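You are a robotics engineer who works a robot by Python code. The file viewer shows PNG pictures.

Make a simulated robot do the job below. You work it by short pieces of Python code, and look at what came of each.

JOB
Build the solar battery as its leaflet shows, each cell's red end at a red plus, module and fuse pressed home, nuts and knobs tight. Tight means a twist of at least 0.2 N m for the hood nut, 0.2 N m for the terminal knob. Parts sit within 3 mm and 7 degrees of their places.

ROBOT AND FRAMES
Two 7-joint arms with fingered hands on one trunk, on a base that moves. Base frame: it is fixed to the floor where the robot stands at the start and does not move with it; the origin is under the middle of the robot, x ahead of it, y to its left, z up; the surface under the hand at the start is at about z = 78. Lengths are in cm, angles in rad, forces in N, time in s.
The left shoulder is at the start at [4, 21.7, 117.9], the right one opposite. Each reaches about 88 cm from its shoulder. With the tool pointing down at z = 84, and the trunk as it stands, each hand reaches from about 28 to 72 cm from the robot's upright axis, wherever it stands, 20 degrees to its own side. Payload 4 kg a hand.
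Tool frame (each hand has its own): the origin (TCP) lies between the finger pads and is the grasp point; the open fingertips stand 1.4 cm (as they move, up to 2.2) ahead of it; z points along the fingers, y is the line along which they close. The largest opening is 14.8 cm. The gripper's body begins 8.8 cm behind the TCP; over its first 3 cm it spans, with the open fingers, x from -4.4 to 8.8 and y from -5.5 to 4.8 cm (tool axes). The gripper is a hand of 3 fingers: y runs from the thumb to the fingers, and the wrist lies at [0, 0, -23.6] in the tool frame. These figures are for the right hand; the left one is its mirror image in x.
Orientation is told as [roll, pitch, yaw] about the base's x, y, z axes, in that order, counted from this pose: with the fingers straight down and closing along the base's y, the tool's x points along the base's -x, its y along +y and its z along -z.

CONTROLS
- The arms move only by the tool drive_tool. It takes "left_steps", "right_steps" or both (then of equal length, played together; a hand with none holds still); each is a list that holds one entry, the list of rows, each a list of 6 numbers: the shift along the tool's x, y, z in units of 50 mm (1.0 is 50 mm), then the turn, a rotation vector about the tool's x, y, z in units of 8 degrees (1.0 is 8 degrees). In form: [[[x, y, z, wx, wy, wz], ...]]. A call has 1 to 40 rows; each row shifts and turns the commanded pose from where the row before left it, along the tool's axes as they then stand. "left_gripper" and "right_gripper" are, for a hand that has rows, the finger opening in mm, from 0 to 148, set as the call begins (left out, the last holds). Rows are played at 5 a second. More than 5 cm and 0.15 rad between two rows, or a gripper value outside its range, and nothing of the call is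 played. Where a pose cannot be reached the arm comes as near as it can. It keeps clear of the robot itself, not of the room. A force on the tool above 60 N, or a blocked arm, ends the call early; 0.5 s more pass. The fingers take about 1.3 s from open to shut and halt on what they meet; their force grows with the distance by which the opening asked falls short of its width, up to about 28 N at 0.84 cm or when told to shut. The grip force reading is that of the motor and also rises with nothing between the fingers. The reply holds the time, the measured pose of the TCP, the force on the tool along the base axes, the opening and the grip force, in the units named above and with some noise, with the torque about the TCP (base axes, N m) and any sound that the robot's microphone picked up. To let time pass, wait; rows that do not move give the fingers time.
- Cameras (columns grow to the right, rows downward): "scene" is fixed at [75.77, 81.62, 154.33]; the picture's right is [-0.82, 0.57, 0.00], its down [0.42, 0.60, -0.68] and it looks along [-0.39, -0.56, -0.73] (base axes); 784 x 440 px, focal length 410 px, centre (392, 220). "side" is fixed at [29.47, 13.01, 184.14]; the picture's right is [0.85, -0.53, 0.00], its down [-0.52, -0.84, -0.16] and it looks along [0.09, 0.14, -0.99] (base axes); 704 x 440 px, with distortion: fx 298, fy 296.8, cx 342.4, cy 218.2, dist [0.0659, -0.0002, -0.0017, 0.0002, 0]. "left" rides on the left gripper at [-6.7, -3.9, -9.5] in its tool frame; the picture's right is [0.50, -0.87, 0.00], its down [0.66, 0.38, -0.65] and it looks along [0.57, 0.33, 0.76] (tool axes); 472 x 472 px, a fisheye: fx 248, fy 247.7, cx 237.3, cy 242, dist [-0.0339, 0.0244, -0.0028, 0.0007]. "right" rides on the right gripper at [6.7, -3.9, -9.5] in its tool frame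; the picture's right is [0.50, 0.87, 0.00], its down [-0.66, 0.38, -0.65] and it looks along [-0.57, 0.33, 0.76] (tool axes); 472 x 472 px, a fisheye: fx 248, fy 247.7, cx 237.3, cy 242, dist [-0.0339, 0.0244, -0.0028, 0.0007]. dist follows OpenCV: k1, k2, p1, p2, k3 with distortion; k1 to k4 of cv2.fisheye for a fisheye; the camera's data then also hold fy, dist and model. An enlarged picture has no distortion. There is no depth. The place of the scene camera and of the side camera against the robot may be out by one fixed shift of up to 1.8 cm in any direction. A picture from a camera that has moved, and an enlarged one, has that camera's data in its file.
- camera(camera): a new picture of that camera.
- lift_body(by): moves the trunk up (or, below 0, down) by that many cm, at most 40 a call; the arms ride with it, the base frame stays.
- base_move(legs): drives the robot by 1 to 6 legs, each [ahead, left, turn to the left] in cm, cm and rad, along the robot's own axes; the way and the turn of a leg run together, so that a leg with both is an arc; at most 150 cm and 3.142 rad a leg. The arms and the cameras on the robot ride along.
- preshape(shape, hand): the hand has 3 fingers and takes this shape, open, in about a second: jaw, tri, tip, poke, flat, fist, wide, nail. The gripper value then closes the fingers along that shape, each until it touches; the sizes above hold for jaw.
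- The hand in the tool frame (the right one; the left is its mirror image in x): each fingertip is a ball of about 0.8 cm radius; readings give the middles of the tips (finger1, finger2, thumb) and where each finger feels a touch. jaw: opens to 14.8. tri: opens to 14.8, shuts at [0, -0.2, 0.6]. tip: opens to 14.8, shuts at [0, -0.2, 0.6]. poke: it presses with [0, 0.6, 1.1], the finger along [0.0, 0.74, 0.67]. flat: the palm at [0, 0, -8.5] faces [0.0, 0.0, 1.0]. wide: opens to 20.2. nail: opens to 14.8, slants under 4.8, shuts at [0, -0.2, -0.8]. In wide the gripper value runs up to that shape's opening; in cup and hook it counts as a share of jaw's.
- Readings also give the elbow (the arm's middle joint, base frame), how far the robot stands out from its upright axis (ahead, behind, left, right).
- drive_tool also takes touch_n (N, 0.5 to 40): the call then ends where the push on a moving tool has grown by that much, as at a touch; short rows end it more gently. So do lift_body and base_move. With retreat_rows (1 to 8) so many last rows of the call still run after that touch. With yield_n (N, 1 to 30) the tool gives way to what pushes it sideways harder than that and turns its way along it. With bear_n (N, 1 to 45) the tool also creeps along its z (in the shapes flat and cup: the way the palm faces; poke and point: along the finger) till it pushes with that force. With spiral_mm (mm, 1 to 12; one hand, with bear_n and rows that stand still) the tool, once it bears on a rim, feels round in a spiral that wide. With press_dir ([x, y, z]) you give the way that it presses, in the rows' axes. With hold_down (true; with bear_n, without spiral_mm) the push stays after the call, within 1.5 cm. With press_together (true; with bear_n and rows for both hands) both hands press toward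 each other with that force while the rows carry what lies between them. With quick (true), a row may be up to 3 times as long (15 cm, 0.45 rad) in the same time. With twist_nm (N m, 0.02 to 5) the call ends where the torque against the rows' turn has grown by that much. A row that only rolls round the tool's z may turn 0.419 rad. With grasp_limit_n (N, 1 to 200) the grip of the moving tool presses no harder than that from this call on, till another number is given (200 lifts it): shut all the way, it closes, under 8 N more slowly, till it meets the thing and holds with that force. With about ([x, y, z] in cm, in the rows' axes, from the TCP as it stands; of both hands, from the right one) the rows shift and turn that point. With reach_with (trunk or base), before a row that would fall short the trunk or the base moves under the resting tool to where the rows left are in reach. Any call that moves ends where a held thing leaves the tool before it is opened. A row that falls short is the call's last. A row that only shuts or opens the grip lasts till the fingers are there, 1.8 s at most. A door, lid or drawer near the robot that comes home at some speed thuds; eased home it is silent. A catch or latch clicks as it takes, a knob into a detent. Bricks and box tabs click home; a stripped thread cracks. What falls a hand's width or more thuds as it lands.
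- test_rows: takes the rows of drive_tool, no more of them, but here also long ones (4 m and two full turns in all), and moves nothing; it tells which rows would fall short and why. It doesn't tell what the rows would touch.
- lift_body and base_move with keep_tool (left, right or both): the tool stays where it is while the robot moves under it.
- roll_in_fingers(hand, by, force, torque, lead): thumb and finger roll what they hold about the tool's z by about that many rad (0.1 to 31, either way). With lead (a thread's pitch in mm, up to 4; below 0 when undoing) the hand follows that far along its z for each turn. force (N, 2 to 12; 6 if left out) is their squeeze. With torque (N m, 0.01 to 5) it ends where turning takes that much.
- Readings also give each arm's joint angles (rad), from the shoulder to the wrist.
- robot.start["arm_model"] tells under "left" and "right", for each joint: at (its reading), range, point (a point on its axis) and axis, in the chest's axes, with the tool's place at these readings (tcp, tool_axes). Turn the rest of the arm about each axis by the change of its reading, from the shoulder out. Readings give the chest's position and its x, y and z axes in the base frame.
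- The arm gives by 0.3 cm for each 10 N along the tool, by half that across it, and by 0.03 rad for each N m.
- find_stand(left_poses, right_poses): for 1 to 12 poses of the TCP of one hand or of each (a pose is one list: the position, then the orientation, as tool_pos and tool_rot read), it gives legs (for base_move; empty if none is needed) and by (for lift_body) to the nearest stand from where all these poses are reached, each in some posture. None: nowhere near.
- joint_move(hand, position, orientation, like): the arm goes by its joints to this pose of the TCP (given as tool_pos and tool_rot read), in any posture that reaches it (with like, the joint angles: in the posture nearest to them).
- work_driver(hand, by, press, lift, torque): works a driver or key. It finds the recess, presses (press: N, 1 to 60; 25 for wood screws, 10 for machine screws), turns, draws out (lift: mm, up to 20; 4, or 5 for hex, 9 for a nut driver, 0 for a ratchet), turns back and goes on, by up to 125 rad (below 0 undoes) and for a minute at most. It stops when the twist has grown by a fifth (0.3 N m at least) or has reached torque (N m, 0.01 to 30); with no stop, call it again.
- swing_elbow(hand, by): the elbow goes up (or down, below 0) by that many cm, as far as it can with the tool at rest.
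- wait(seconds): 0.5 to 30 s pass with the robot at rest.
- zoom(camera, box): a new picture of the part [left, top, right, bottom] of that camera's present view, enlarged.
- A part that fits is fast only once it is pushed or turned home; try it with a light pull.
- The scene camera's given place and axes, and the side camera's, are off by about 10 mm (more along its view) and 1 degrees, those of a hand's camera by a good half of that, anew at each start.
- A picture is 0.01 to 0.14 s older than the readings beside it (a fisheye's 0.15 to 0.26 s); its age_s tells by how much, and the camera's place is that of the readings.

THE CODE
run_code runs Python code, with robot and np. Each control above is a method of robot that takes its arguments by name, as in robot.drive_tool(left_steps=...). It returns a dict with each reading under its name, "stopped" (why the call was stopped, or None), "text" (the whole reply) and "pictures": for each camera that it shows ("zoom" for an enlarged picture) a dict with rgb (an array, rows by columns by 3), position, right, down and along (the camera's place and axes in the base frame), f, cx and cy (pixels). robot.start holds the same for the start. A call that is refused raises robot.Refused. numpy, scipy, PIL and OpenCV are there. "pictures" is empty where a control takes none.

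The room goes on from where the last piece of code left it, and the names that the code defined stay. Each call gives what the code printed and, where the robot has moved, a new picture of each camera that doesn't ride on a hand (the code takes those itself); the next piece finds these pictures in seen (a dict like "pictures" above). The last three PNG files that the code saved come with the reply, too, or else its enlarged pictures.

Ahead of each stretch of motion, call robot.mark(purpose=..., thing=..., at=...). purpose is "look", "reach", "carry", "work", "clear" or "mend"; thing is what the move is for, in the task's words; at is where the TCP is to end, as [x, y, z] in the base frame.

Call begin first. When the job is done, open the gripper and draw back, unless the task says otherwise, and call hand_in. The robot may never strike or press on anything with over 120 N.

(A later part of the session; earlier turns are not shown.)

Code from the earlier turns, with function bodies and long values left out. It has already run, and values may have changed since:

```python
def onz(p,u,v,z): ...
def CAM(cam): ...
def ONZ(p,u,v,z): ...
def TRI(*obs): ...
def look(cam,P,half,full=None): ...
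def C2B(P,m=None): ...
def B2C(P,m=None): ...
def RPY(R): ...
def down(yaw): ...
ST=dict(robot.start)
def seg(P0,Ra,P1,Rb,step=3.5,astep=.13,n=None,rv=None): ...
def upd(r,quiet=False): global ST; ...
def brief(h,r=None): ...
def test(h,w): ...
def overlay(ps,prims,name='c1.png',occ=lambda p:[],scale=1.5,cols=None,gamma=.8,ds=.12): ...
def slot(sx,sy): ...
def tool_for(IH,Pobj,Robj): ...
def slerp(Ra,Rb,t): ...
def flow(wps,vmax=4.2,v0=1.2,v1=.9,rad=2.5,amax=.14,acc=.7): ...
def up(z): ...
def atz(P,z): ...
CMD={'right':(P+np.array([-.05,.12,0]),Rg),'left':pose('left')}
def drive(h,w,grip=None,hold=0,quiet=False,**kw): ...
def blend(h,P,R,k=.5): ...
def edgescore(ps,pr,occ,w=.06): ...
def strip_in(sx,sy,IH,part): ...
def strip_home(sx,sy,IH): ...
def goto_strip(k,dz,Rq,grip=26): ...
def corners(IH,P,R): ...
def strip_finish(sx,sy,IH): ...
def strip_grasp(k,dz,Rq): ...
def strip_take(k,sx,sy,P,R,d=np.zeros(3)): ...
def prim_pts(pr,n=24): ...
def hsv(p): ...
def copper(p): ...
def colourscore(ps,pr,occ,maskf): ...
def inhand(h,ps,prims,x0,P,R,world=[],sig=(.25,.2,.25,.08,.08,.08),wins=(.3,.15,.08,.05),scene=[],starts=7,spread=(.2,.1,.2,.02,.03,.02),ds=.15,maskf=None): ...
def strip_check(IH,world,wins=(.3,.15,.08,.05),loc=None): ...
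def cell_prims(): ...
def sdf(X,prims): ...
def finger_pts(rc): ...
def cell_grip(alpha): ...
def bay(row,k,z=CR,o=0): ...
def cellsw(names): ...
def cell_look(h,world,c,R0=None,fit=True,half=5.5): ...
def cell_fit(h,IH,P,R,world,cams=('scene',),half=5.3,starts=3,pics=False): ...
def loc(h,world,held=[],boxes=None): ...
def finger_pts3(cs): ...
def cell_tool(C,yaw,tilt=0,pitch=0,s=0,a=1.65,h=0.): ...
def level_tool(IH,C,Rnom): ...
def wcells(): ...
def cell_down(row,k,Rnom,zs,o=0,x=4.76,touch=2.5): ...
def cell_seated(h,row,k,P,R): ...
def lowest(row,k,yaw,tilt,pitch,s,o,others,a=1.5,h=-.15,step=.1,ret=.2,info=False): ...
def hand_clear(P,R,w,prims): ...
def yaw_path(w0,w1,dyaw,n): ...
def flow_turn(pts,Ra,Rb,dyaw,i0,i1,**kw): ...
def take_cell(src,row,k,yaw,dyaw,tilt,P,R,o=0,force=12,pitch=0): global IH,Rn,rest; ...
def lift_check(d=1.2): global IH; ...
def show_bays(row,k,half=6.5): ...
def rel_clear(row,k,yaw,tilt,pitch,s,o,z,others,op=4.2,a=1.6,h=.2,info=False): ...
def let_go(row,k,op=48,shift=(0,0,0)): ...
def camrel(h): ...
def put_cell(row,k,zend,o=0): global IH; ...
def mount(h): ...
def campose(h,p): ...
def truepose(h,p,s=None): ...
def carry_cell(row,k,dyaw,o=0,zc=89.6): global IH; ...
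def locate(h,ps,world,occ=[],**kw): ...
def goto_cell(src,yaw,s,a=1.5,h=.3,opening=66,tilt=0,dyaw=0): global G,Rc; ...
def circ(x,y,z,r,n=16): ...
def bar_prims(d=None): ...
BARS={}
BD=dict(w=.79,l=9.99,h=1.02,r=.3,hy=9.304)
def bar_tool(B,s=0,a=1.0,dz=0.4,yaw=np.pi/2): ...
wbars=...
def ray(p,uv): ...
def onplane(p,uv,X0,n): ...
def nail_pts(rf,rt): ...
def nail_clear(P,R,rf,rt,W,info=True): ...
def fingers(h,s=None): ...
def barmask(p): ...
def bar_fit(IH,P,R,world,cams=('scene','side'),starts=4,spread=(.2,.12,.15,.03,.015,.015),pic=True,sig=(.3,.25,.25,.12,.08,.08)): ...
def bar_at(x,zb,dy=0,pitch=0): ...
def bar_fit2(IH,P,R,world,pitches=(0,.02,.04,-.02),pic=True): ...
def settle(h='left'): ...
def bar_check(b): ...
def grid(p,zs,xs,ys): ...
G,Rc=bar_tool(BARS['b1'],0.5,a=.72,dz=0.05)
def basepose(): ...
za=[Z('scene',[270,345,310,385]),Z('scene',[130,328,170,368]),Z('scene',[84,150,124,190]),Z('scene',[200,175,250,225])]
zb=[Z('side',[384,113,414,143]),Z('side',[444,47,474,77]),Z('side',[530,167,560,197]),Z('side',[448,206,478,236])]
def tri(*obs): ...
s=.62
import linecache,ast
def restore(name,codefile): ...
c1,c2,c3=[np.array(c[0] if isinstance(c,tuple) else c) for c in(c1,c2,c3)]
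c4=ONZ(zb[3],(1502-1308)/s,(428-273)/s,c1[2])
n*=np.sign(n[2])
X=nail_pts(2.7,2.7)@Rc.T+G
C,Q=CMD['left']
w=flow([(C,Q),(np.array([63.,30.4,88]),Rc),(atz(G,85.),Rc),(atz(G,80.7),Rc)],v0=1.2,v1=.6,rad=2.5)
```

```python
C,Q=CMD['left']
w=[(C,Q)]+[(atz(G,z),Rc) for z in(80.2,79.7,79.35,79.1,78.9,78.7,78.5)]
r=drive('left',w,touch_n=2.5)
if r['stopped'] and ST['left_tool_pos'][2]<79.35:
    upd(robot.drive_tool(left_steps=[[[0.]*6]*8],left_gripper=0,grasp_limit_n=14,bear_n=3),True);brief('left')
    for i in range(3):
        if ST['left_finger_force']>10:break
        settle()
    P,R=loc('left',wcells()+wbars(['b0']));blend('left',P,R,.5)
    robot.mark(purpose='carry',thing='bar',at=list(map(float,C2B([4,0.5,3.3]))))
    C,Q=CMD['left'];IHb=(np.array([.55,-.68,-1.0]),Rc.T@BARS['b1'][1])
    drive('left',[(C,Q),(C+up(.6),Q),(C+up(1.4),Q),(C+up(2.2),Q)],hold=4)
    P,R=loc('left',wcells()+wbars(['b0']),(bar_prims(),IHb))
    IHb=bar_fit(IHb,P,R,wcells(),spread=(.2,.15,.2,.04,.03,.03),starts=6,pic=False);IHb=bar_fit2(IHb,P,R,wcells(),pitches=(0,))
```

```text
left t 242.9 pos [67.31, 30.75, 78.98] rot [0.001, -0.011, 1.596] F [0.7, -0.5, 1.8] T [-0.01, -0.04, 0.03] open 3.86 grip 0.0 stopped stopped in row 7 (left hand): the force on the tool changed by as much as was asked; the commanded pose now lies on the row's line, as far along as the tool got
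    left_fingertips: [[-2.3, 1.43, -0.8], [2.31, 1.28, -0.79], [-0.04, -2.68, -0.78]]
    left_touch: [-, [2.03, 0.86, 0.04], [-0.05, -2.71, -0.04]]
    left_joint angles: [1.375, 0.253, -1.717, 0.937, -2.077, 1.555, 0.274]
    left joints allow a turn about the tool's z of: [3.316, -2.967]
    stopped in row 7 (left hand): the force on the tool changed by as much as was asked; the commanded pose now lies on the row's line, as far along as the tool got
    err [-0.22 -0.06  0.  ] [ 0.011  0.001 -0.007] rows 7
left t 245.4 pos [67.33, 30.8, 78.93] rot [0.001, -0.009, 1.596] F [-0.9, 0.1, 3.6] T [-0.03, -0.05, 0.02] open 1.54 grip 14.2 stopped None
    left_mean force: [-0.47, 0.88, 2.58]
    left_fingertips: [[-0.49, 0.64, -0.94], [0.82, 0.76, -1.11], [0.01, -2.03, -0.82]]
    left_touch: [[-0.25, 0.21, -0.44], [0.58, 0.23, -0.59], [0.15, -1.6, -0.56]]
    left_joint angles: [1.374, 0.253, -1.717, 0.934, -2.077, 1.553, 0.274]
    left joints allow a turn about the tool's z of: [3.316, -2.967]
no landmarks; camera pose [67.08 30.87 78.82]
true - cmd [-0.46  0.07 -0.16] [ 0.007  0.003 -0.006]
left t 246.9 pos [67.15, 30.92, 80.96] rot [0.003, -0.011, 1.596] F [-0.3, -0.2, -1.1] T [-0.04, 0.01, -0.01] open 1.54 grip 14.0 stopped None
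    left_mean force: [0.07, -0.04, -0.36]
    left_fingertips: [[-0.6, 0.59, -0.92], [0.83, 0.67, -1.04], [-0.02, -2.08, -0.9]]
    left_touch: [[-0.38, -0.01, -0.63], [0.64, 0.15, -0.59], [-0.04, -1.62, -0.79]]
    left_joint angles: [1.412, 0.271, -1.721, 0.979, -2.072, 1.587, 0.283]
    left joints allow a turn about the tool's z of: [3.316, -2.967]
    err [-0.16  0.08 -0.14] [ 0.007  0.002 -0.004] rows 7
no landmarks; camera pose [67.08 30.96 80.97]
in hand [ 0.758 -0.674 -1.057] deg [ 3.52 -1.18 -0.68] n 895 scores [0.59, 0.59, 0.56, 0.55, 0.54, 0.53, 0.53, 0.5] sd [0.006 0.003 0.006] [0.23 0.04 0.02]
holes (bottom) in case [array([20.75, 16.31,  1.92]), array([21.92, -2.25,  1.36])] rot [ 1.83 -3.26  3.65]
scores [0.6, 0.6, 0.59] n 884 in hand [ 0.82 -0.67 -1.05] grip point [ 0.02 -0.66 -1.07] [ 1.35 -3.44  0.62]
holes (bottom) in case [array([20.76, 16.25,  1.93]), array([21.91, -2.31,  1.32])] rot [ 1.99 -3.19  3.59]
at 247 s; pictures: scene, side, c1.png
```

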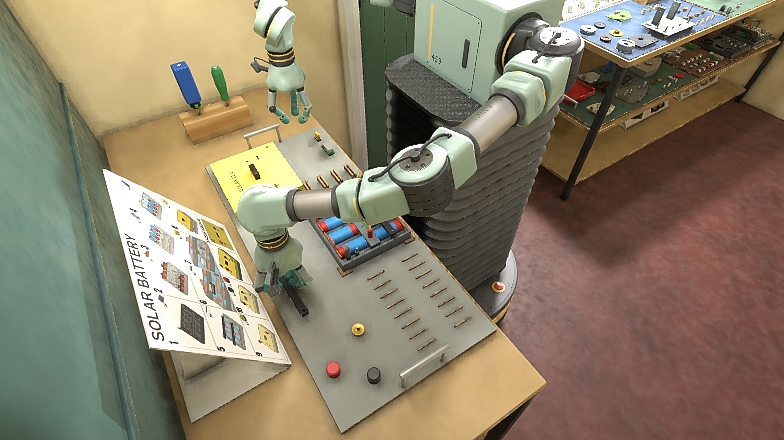

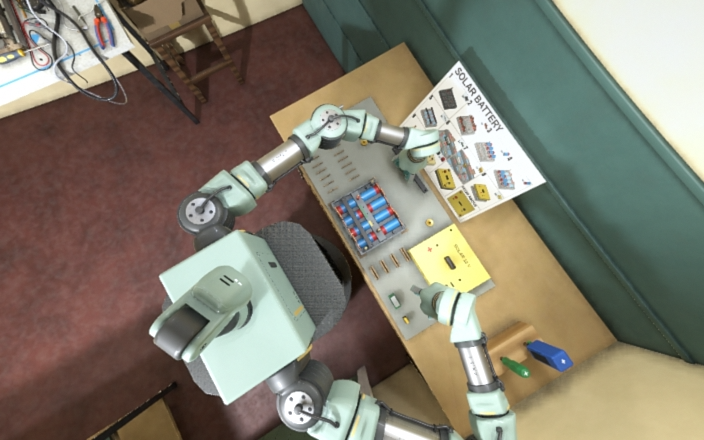

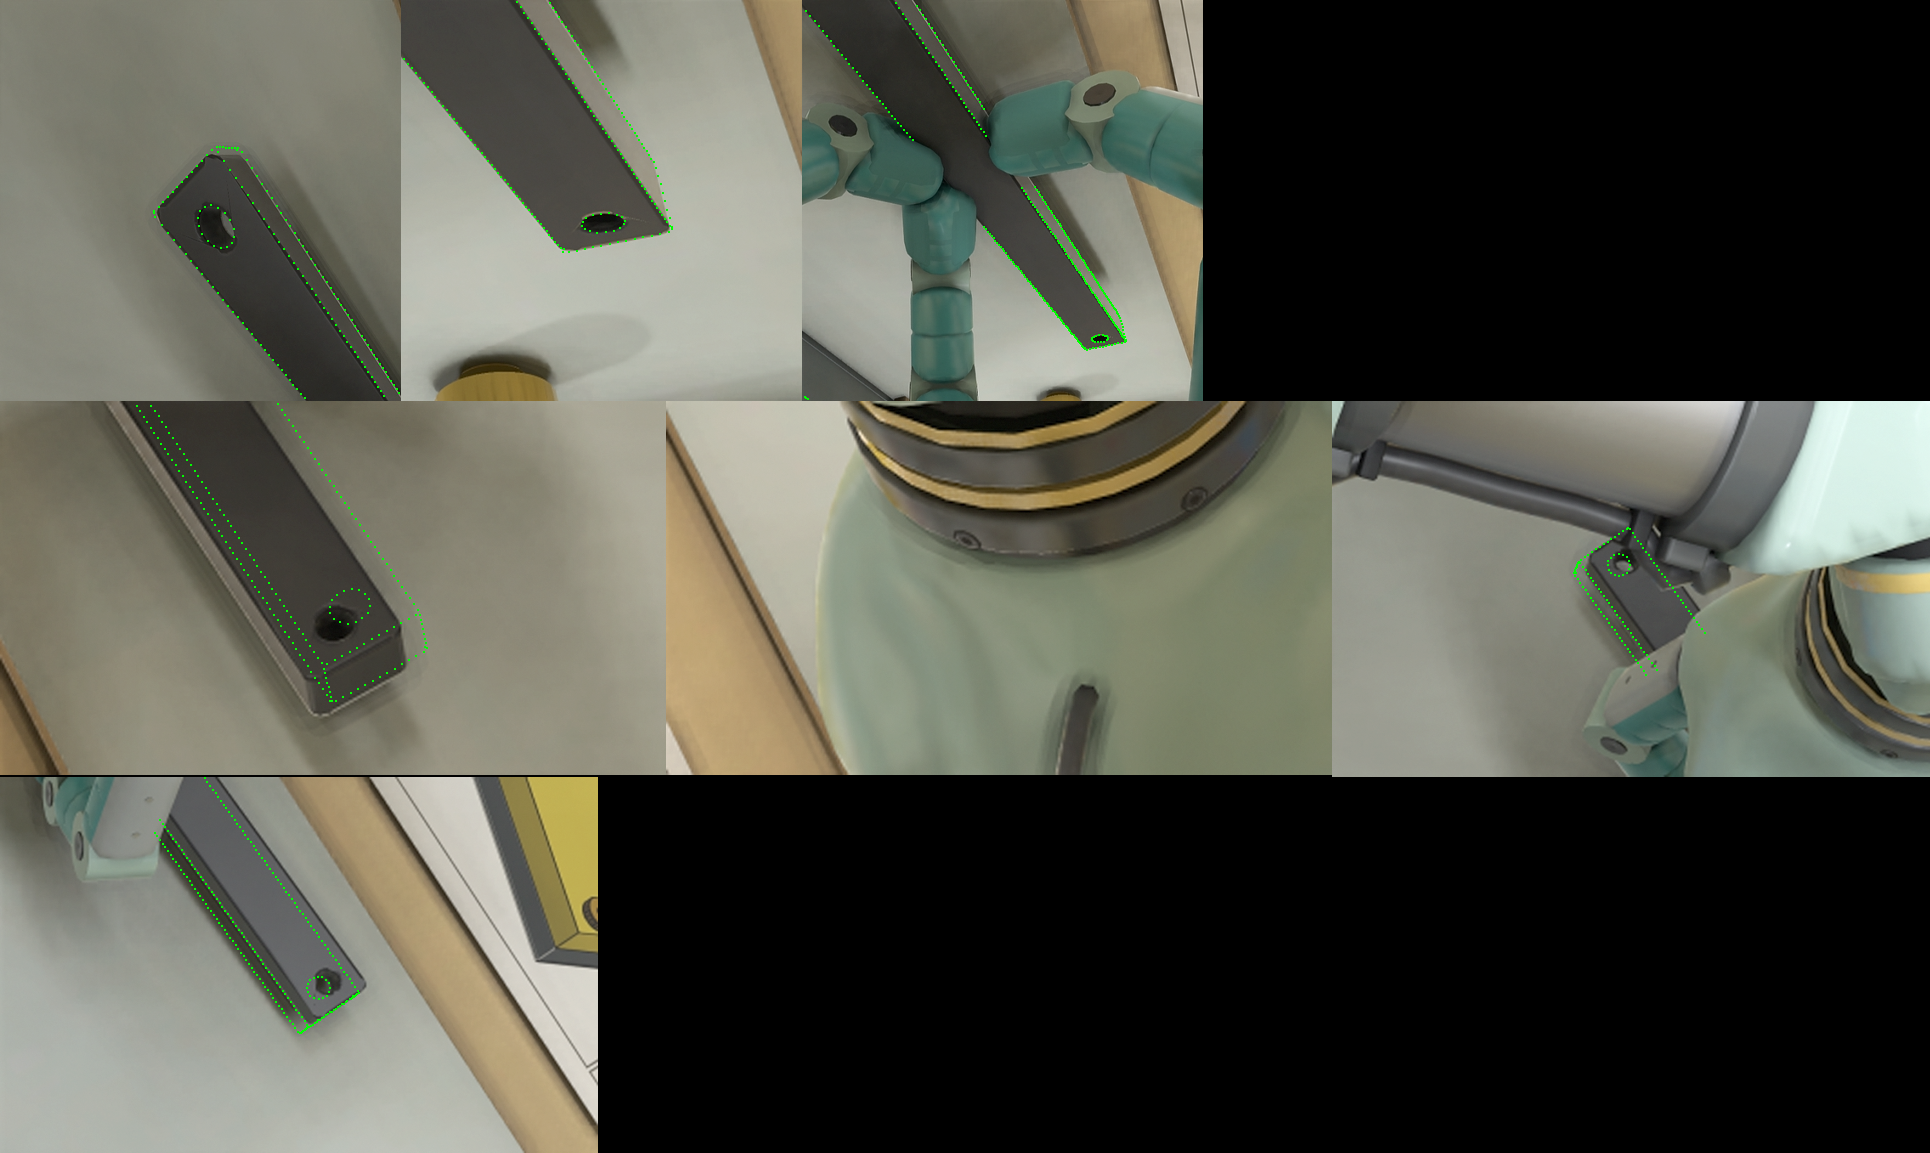

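```python
C,Q=CMD['left'];CMD['left']=(C+[.23,-.035,.08],Q)
C,Q=CMD['left'];Tg,Rt=tool_for(IHb,*bar_at(4.706,4.85))
print([round(nail_clear(Tg-up(z),Rt,.95,2.05,wcells()+wbars(['b0']),z==1.6),2) for z in(0,.8,1.6)],[round(nail_clear(Tg-up(z),Rt,2.2,2.5,wcells()+wbars(['b0']),z==1.6),2) for z in(-1,0,.8,1.6)])
w=flow([(C,Q),(atz(C,85)-[1,0,0],slerp(Q,Rt,.3)),(np.array([61,28.5,88.]),Rt),(atz(Tg,88.),Rt),(Tg,Rt)],v0=.9,v1=.6,vmax=3.4,rad=1.6)
if test('left',w):
    drive('left',w,hold=4)
    P,R=loc('left',wcells()+wbars(['b0']),(bar_prims(),IHb));IHb=bar_fit2(IHb,P,R,wcells()+wbars(['b0']),pitches=(0,.02,-.02))
```

```text
clear 0.10 at [3.6 1.7 4.1] by [4.8 2.3 1.6]
clear 0.06 at [3.  2.7 4.1] by [4.8 2.3 1.6]
[np.float64(1.67), np.float64(0.88), np.float64(0.1)] [np.float64(1.93), np.float64(1.4), np.float64(0.85), np.float64(0.06)]
every row is in reach
left t 249.8 pos [50.02, 24.46, 83.92] rot [0.063, 0.015, 1.533] F [-0.5, 0.3, -0.5] T [0.02, 0.02, -0.02] open 1.53 grip 13.3 stopped None
    left_mean force: [0.23, 0.14, -0.61]
    left_fingertips: [[-0.6, 0.59, -0.92], [0.94, 0.57, -0.95], [-0.02, -2.08, -0.9]]
    left_touch: [[-0.46, 0.05, -0.68], [0.7, 0.05, -0.68], [0.03, -1.61, -0.87]]
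    left_joint angles: [1.435, 0.41, -1.712, 1.789, -2.189, 1.682, 0.846]
    left joints allow a turn about the tool's z of: [4.014, -2.618]
    err [-0.3  -0.03 -0.29] [0.009 0.003 0.001] rows 14
located [50.199 24.454 83.898] [0.06  0.016 1.536] vs reading [ 0.18 -0.01 -0.02] n 2479 inl 0.66 [949, 867, 864, 824, 823, 757]
scores [0.82, 0.82, 0.81, 0.81, 0.81, 0.79] n 1175 in hand [ 0.85 -0.69 -1.03] grip point [ 0.   -0.67 -1.05] [ 1.1  -2.33  1.49]
holes (bottom) in case [array([4.43, 9.24, 4.56]), array([ 4.74, -9.36,  4.48])] rot [0.22 1.13 1.04]
at 250 s; pictures: scene, side, c1.png
```

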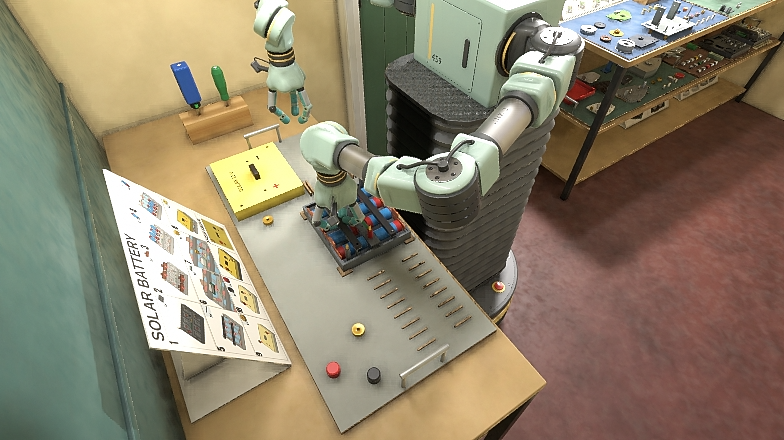

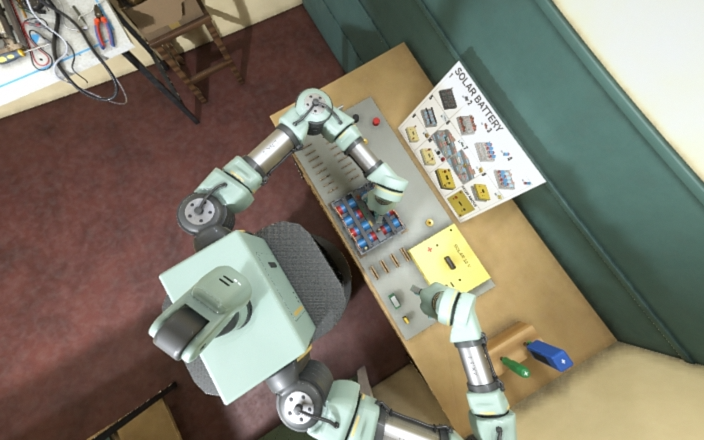

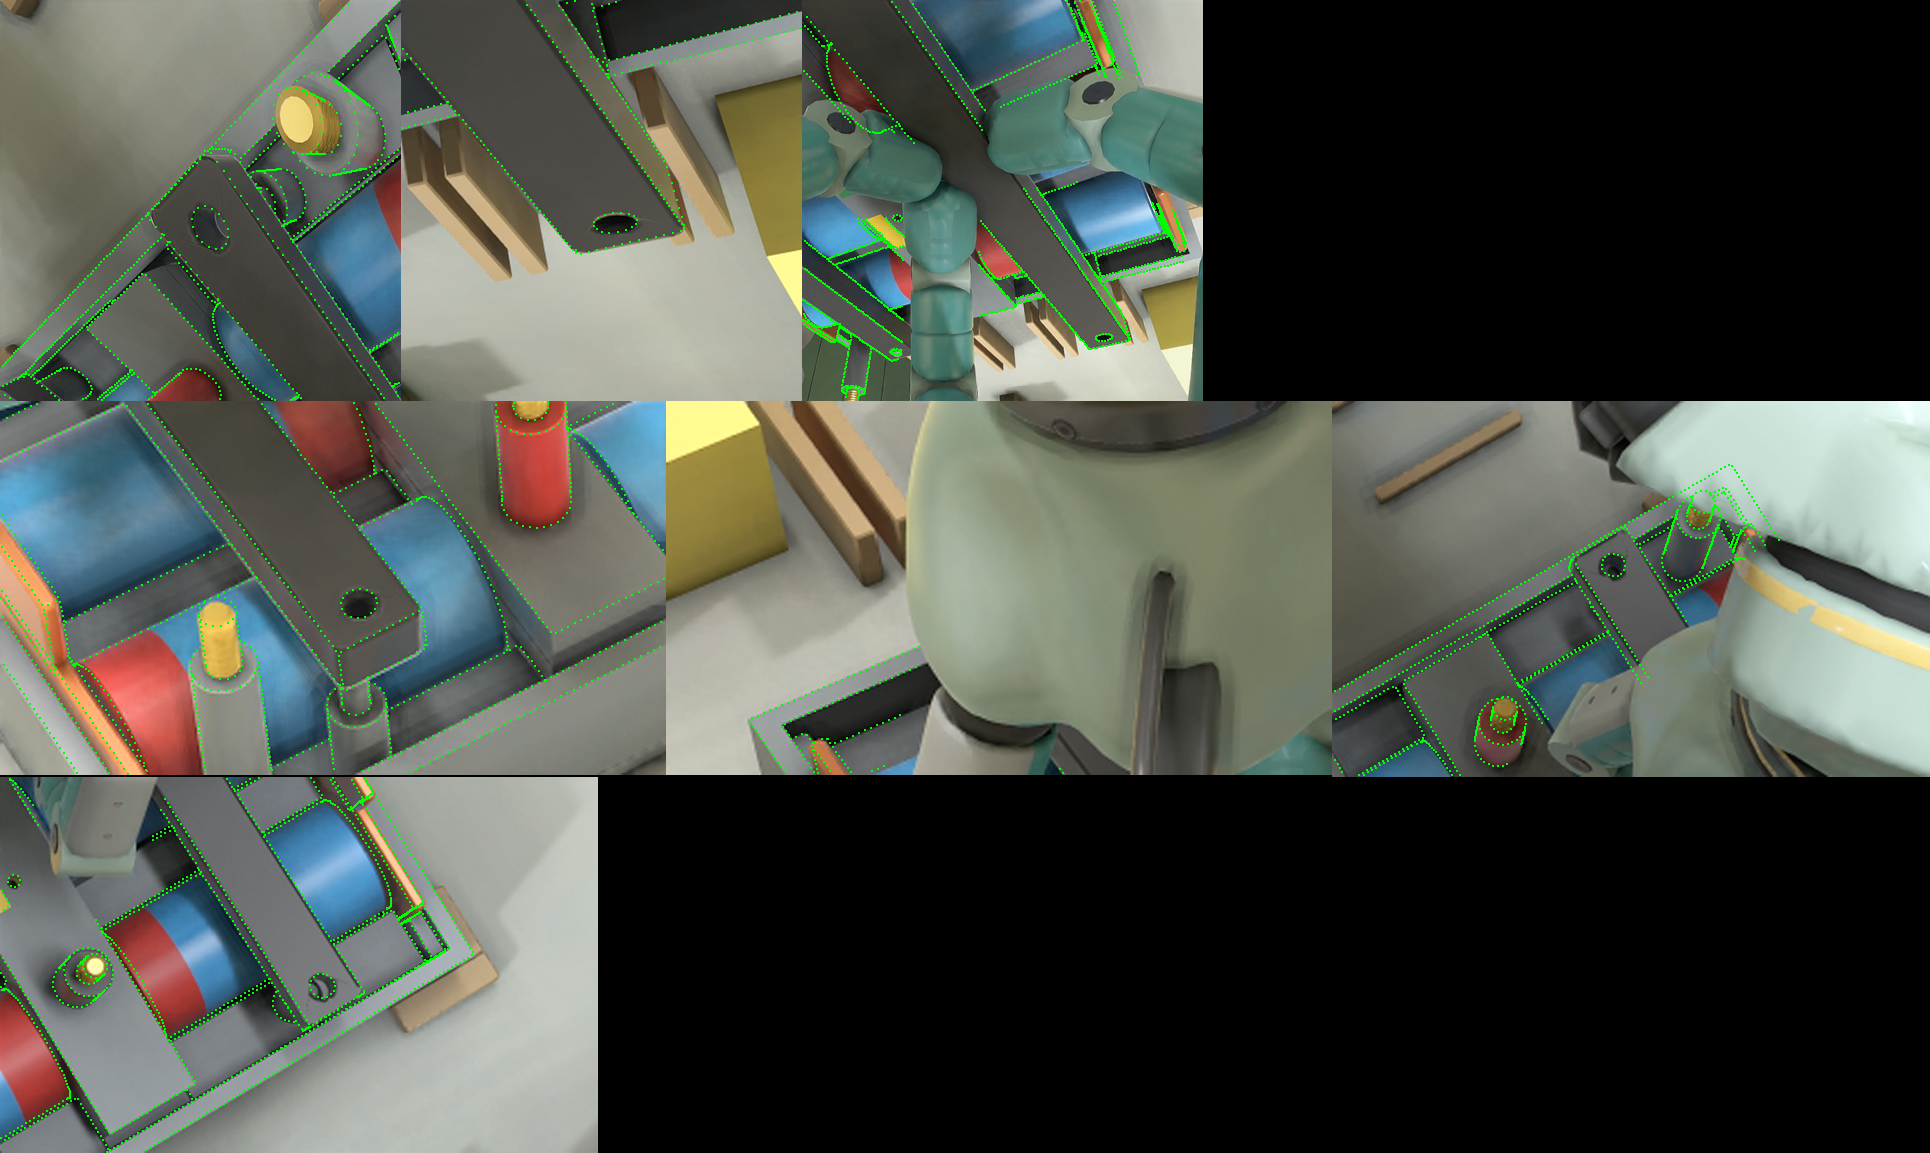

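```python
WB=lambda:wcells()+wbars(['b0'])
CMD['left']=(P,R)
T=tool_for(IHb,*bar_at(4.706,4.42,0,.004));T=(T[0],T[1])
drive('left',[CMD['left']]+seg(*CMD['left'],*T,n=2),hold=4)
P,R=loc('left',WB(),(bar_prims(),IHb));IHb=bar_fit2(IHb,P,R,WB(),pitches=(0,));print(P-T[0])
```

```text
left t 251.1 pos [50.12, 24.56, 83.81] rot [0.042, 0.016, 1.515] F [0.7, -0.4, 0.7] T [-0.01, -0.02, 0.02] open 1.53 grip 14.4 stopped None
    left_mean force: [-0.37, 0.21, -0.48]
    left_fingertips: [[-0.6, 0.59, -0.92], [0.94, 0.57, -0.95], [-0.02, -2.08, -0.9]]
    left_touch: [[-0.59, 0.06, -0.78], [0.77, -0.03, -0.67], [0.1, -1.6, -0.7]]
    left_joint angles: [1.436, 0.417, -1.717, 1.803, -2.203, 1.672, 0.841]
    left joints allow a turn about the tool's z of: [4.014, -2.618]
    err [-0.22  0.03  0.02] [-0.     0.002 -0.002] rows 6
located [50.36  24.581 83.861] [0.041 0.018 1.516] vs reading [0.24 0.02 0.05] n 2273 inl 0.62 [851, 830, 817, 813, 756, 607]
scores [0.81, 0.81, 0.81] n 1178 in hand [ 0.84 -0.69 -1.05] grip point [-0.   -0.67 -1.06] [ 0.82 -2.96  1.6 ]
holes (bottom) in case [array([4.74, 9.36, 4.49]), array([ 4.74, -9.25,  4.55])] rot [-0.18 -0.61  0.06]
[0.022 0.052 0.076]
at 251 s; pictures: scene, side, c1.png
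```

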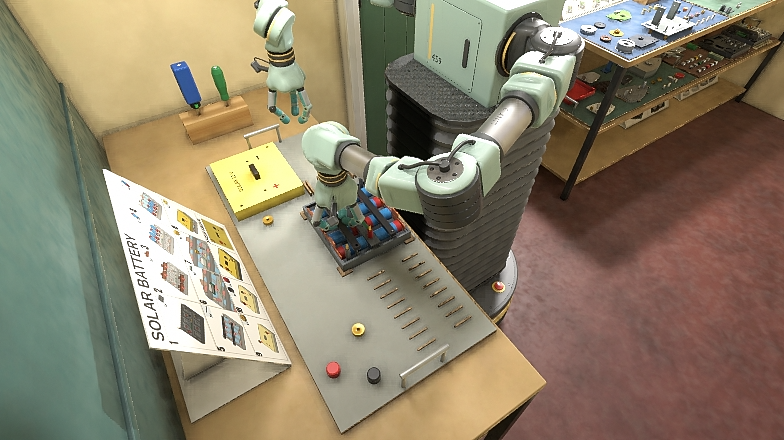

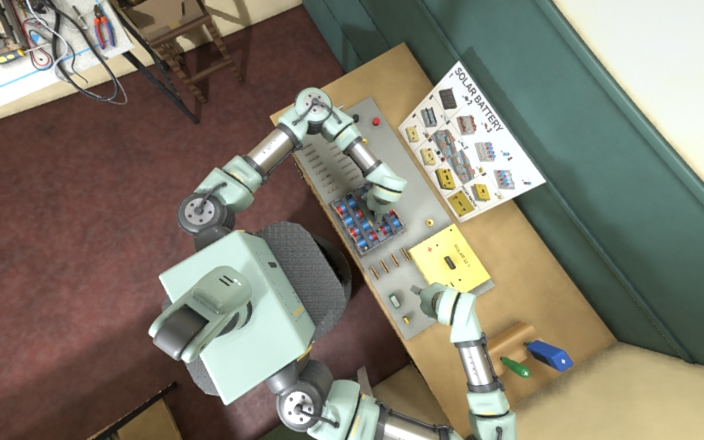

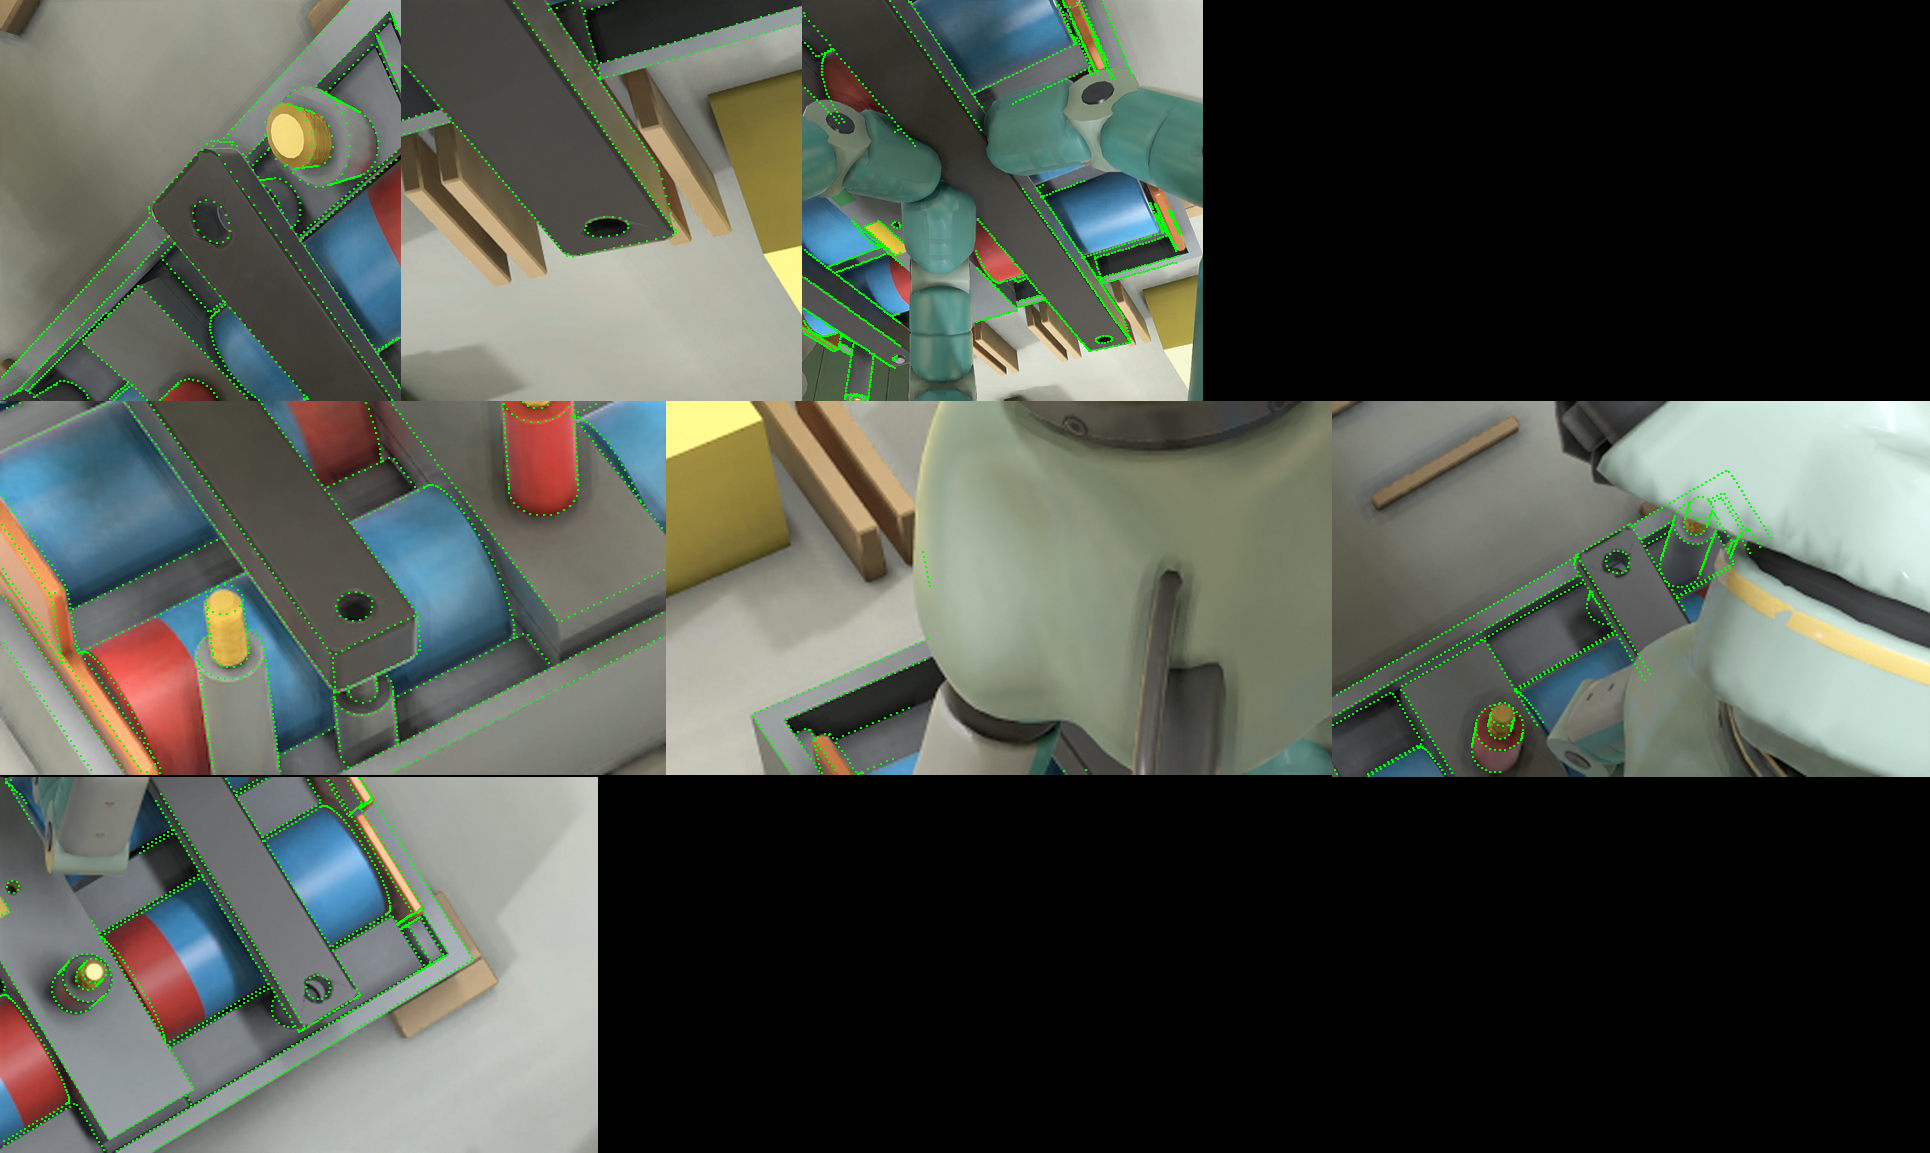

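```python
blend('left',P,R,.6)
T2=tool_for(IHb,*bar_at(4.706,3.85,0,0))
drive('left',[CMD['left']]+seg(*CMD['left'],*T2,n=3),touch_n=2.5,hold=3)
P,R=loc('left',WB(),(bar_prims(),IHb));IHb=bar_fit2(IHb,P,R,WB(),pitches=(0,.02,-.02))
hz=[B2C(P+R@IHb[0]+R@IHb[1]@[0,s*BD['hy'],-BD['h']])[2] for s in(1,-1)]
if max(hz)<4.1 and not ST['stopped']:
    C,Q=CMD['left'];T3=(C-up(np.mean(hz)-3.25),Q)
    drive('left',[CMD['left']]+seg(*CMD['left'],*T3,n=3),touch_n=2.5,hold=3)
    P,R=loc('left',WB(),(bar_prims(),IHb));IHb=bar_fit2(IHb,P,R,WB(),pitches=(0,))
```

```text
true - cmd [0.02 0.05 0.08] [-0.002  0.    -0.001]
left t 252.5 pos [50.08, 24.56, 83.32] rot [0.052, 0.011, 1.515] F [0.1, 0.3, -0.1] T [0.02, 0.01, 0.04] open 1.53 grip 14.2 stopped None
    left_mean force: [-0.11, -0.13, -0.24]
    left_fingertips: [[-0.6, 0.59, -0.92], [0.94, 0.57, -0.95], [-0.02, -2.08, -0.9]]
    left_touch: [[-0.56, 0.07, -0.82], [0.77, -0.06, -0.69], [0.1, -1.59, -0.78]]
    left_joint angles: [1.428, 0.41, -1.723, 1.787, -2.203, 1.67, 0.834]
    left joints allow a turn about the tool's z of: [4.014, -2.618]
    err [-0.24  0.03  0.12] [0.004 0.    0.   ] rows 6
located [50.332 24.601 83.256] [0.05  0.013 1.516] vs reading [ 0.25  0.04 -0.06] n 2095 inl 0.63 [787, 783, 778, 772, 741, 729]
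scores [0.81, 0.81, 0.81, 0.81, 0.81, 0.81] n 1184 in hand [ 0.85 -0.69 -1.05] grip point [-0.01 -0.67 -1.06] [ 0.77 -2.93  1.63]
holes (bottom) in case [array([4.71, 9.37, 3.91]), array([ 4.71, -9.24,  3.89])] rot [ 0.07 -0.05  0.08]
left t 253.9 pos [50.06, 24.54, 82.64] rot [0.052, 0.011, 1.515] F [0.1, -0.8, -0.3] T [-0.03, -0.01, 0.0] open 1.53 grip 14.2 stopped None
    left_mean force: [-0.23, -0.59, -0.28]
    left_fingertips: [[-0.6, 0.59, -0.92], [0.94, 0.57, -0.95], [-0.02, -2.08, -0.9]]
    left_touch: [[-0.47, 0.14, -0.88], [0.76, 0.04, -0.67], [-0.01, -1.59, -0.81]]
    left_joint angles: [1.415, 0.408, -1.728, 1.782, -2.211, 1.66, 0.836]
    left joints allow a turn about the tool's z of: [4.014, -2.618]
    err [-0.26  0.01  0.08] [0.004 0.    0.   ] rows 6
located [50.29  24.607 82.587] [0.051 0.014 1.516] vs reading [ 0.23  0.07 -0.05] n 1911 inl 0.67 [731, 722, 656, 641, 558, 536]
scores [0.83, 0.83, 0.83] n 1180 in hand [ 0.85 -0.7  -1.07] grip point [-0.01 -0.67 -1.08] [ 0.69 -3.23  1.55]
holes (bottom) in case [array([4.69, 9.37, 3.24]), array([ 4.66, -9.24,  3.26])] rot [-0.07 -0.28 -0.02]
at 254 s; pictures: scene, side, c1.png
```

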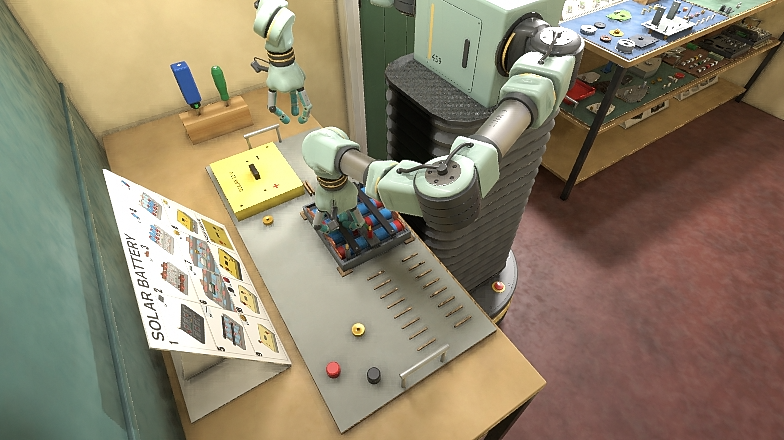

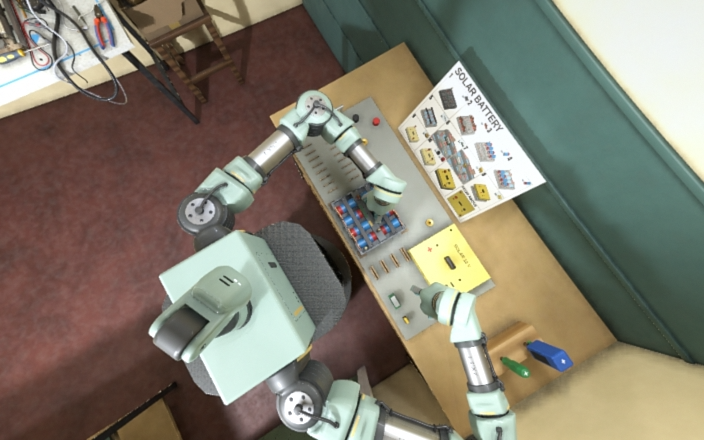

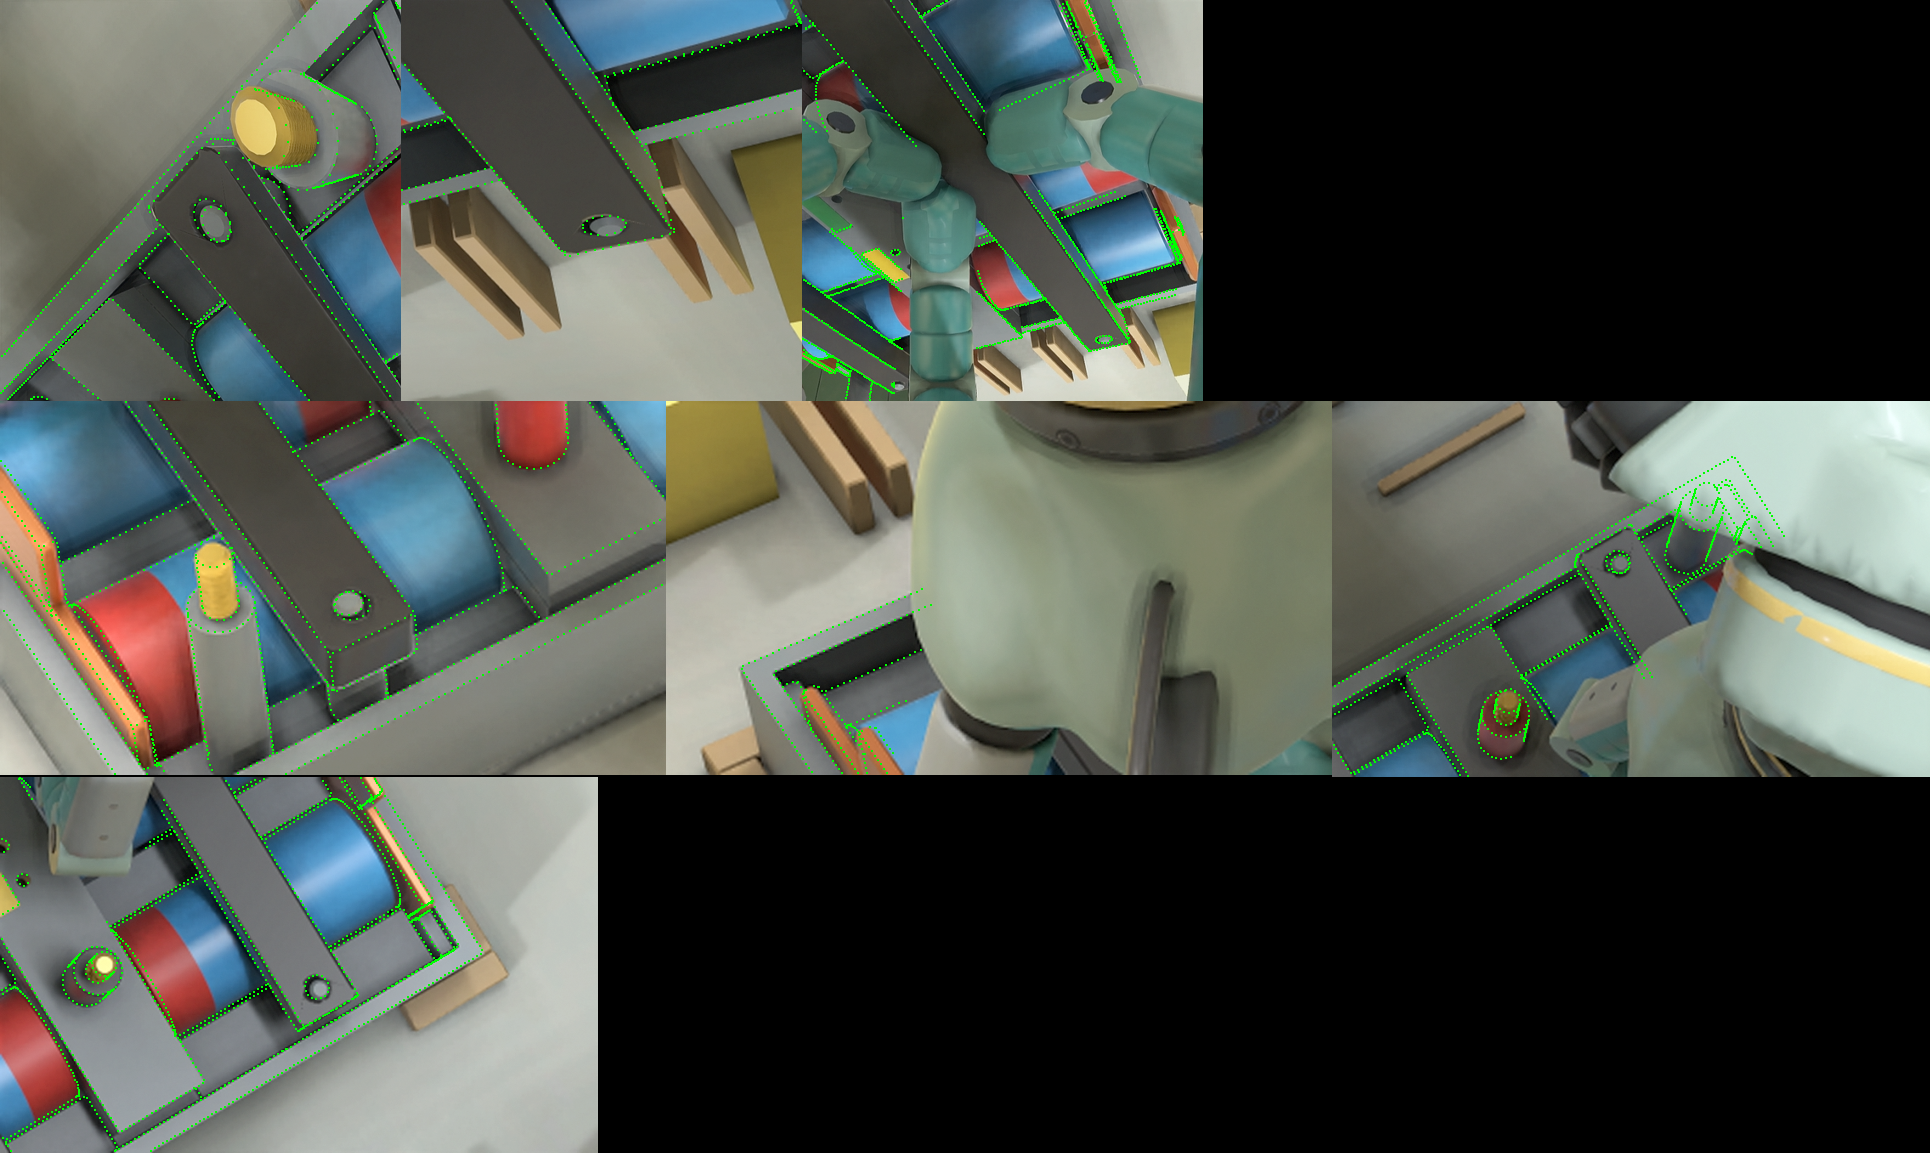

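```python
print([round(float(nail_clear(P+up(z),R,2.45,2.45,wcells()+wbars(['b0']),False)),2) for z in(0,.3,1,2,3,4)])
C,Q=CMD['left'];PK=np.array([46.,52.,89.5])
w=[(C,Q)]*4+[(C+up(.3),Q)]+flow([(C+up(.3),Q),(atz(C,89.5),Q),(PK,down(np.pi/2))],v0=.7,v1=1.5,rad=1.8)[1:]
if test('left',w):
    robot.mark(purpose='clear',thing='bar',at=list(map(float,PK)))
    drive('left',w,grip=33,hold=1)
BARS['b1']=bar_at(4.706,3.2)
ps=[look(c,C2B([0,0,3]),11.5) for c in('scene','side')]
overlay(ps,wcells()+wbars(BARS),scale=1.3,ds=.3)
```

```text
[0.14, 0.43, 0.92, 1.41, 1.88, 2.39]
every row is in reach
left t 258.9 pos [46.02, 52.01, 89.45] rot [-0.001, 0.001, 1.565] F [-0.7, -1.0, 0.1] T [0.0, 0.01, 0.02] open 3.31 grip 0.1 stopped None
    left_fingertips: [[-2.08, 1.21, -0.86], [2.03, 1.23, -0.95], [0.0, -2.45, -0.77]]
    left_joint angles: [1.607, 1.161, -1.772, 2.066, -2.157, 1.696, 0.391]
    left joints allow a turn about the tool's z of: [3.491, -3.142]
    err [ 0.02  0.01 -0.05] [-0.001 -0.001 -0.006] rows 16
at 259 s; pictures: scene, side, c1.png
```

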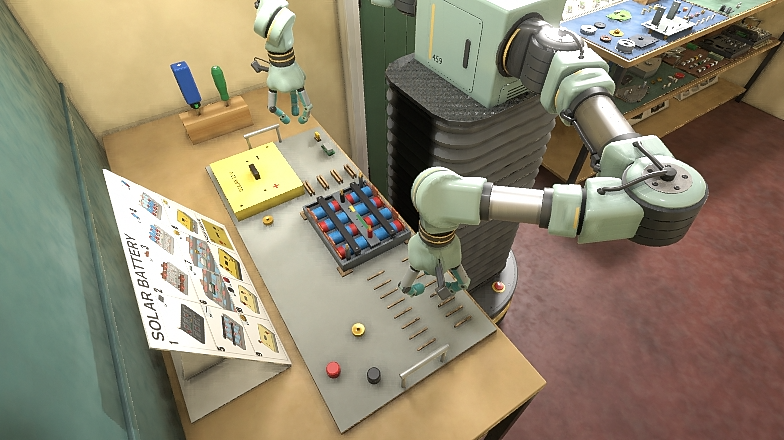

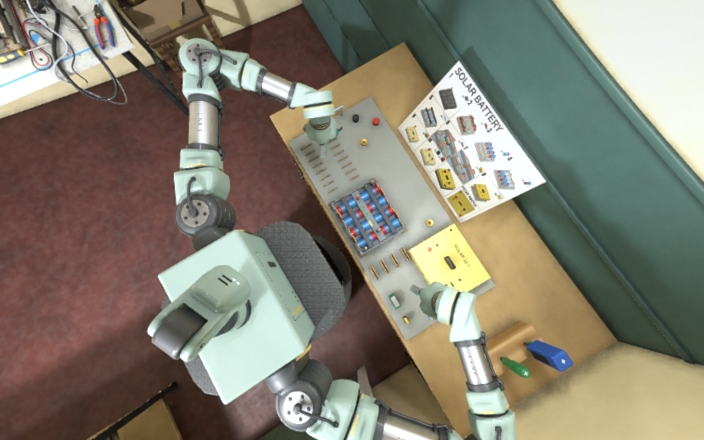

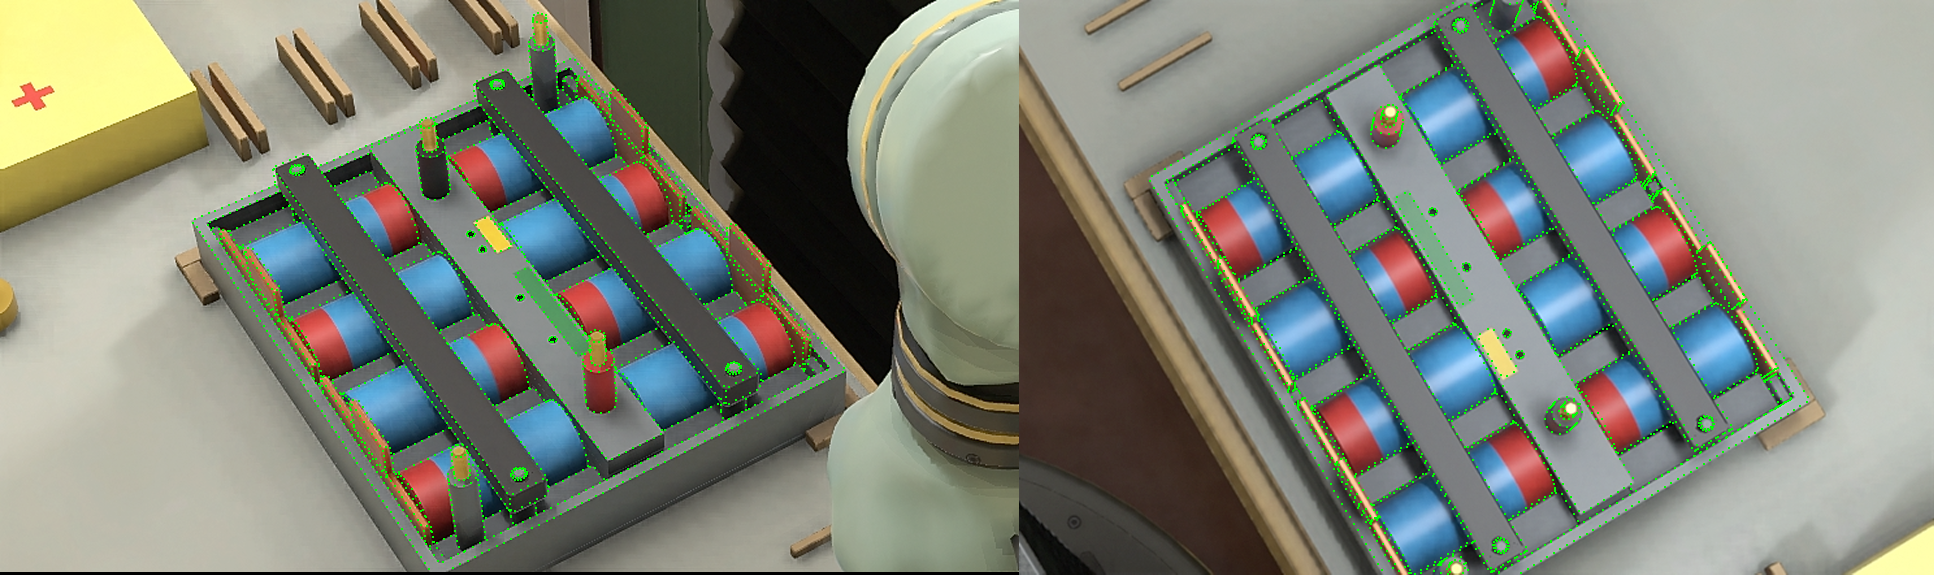

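```python
print(CMD['right'][0],RPY(CMD['right'][1]))
M0=np.array([38.3,-4.,81.]);F0=np.array([38.2,-11.,81.])
Rf=CAM('right')
ms=[look('scene',M0,3.2),look('side',M0,3.2),look('right',M0,3.4,Rf)];fs=[look('scene',F0,3.2),look('side',F0,3.2),look('right',F0,3.4,Rf)]
overlay(ms+fs,[],scale=1.,cols=3)
```

```text
[45.77 -6.77 94.  ] [0.    0.    1.543]
at 259 s; pictures: c1.png
```

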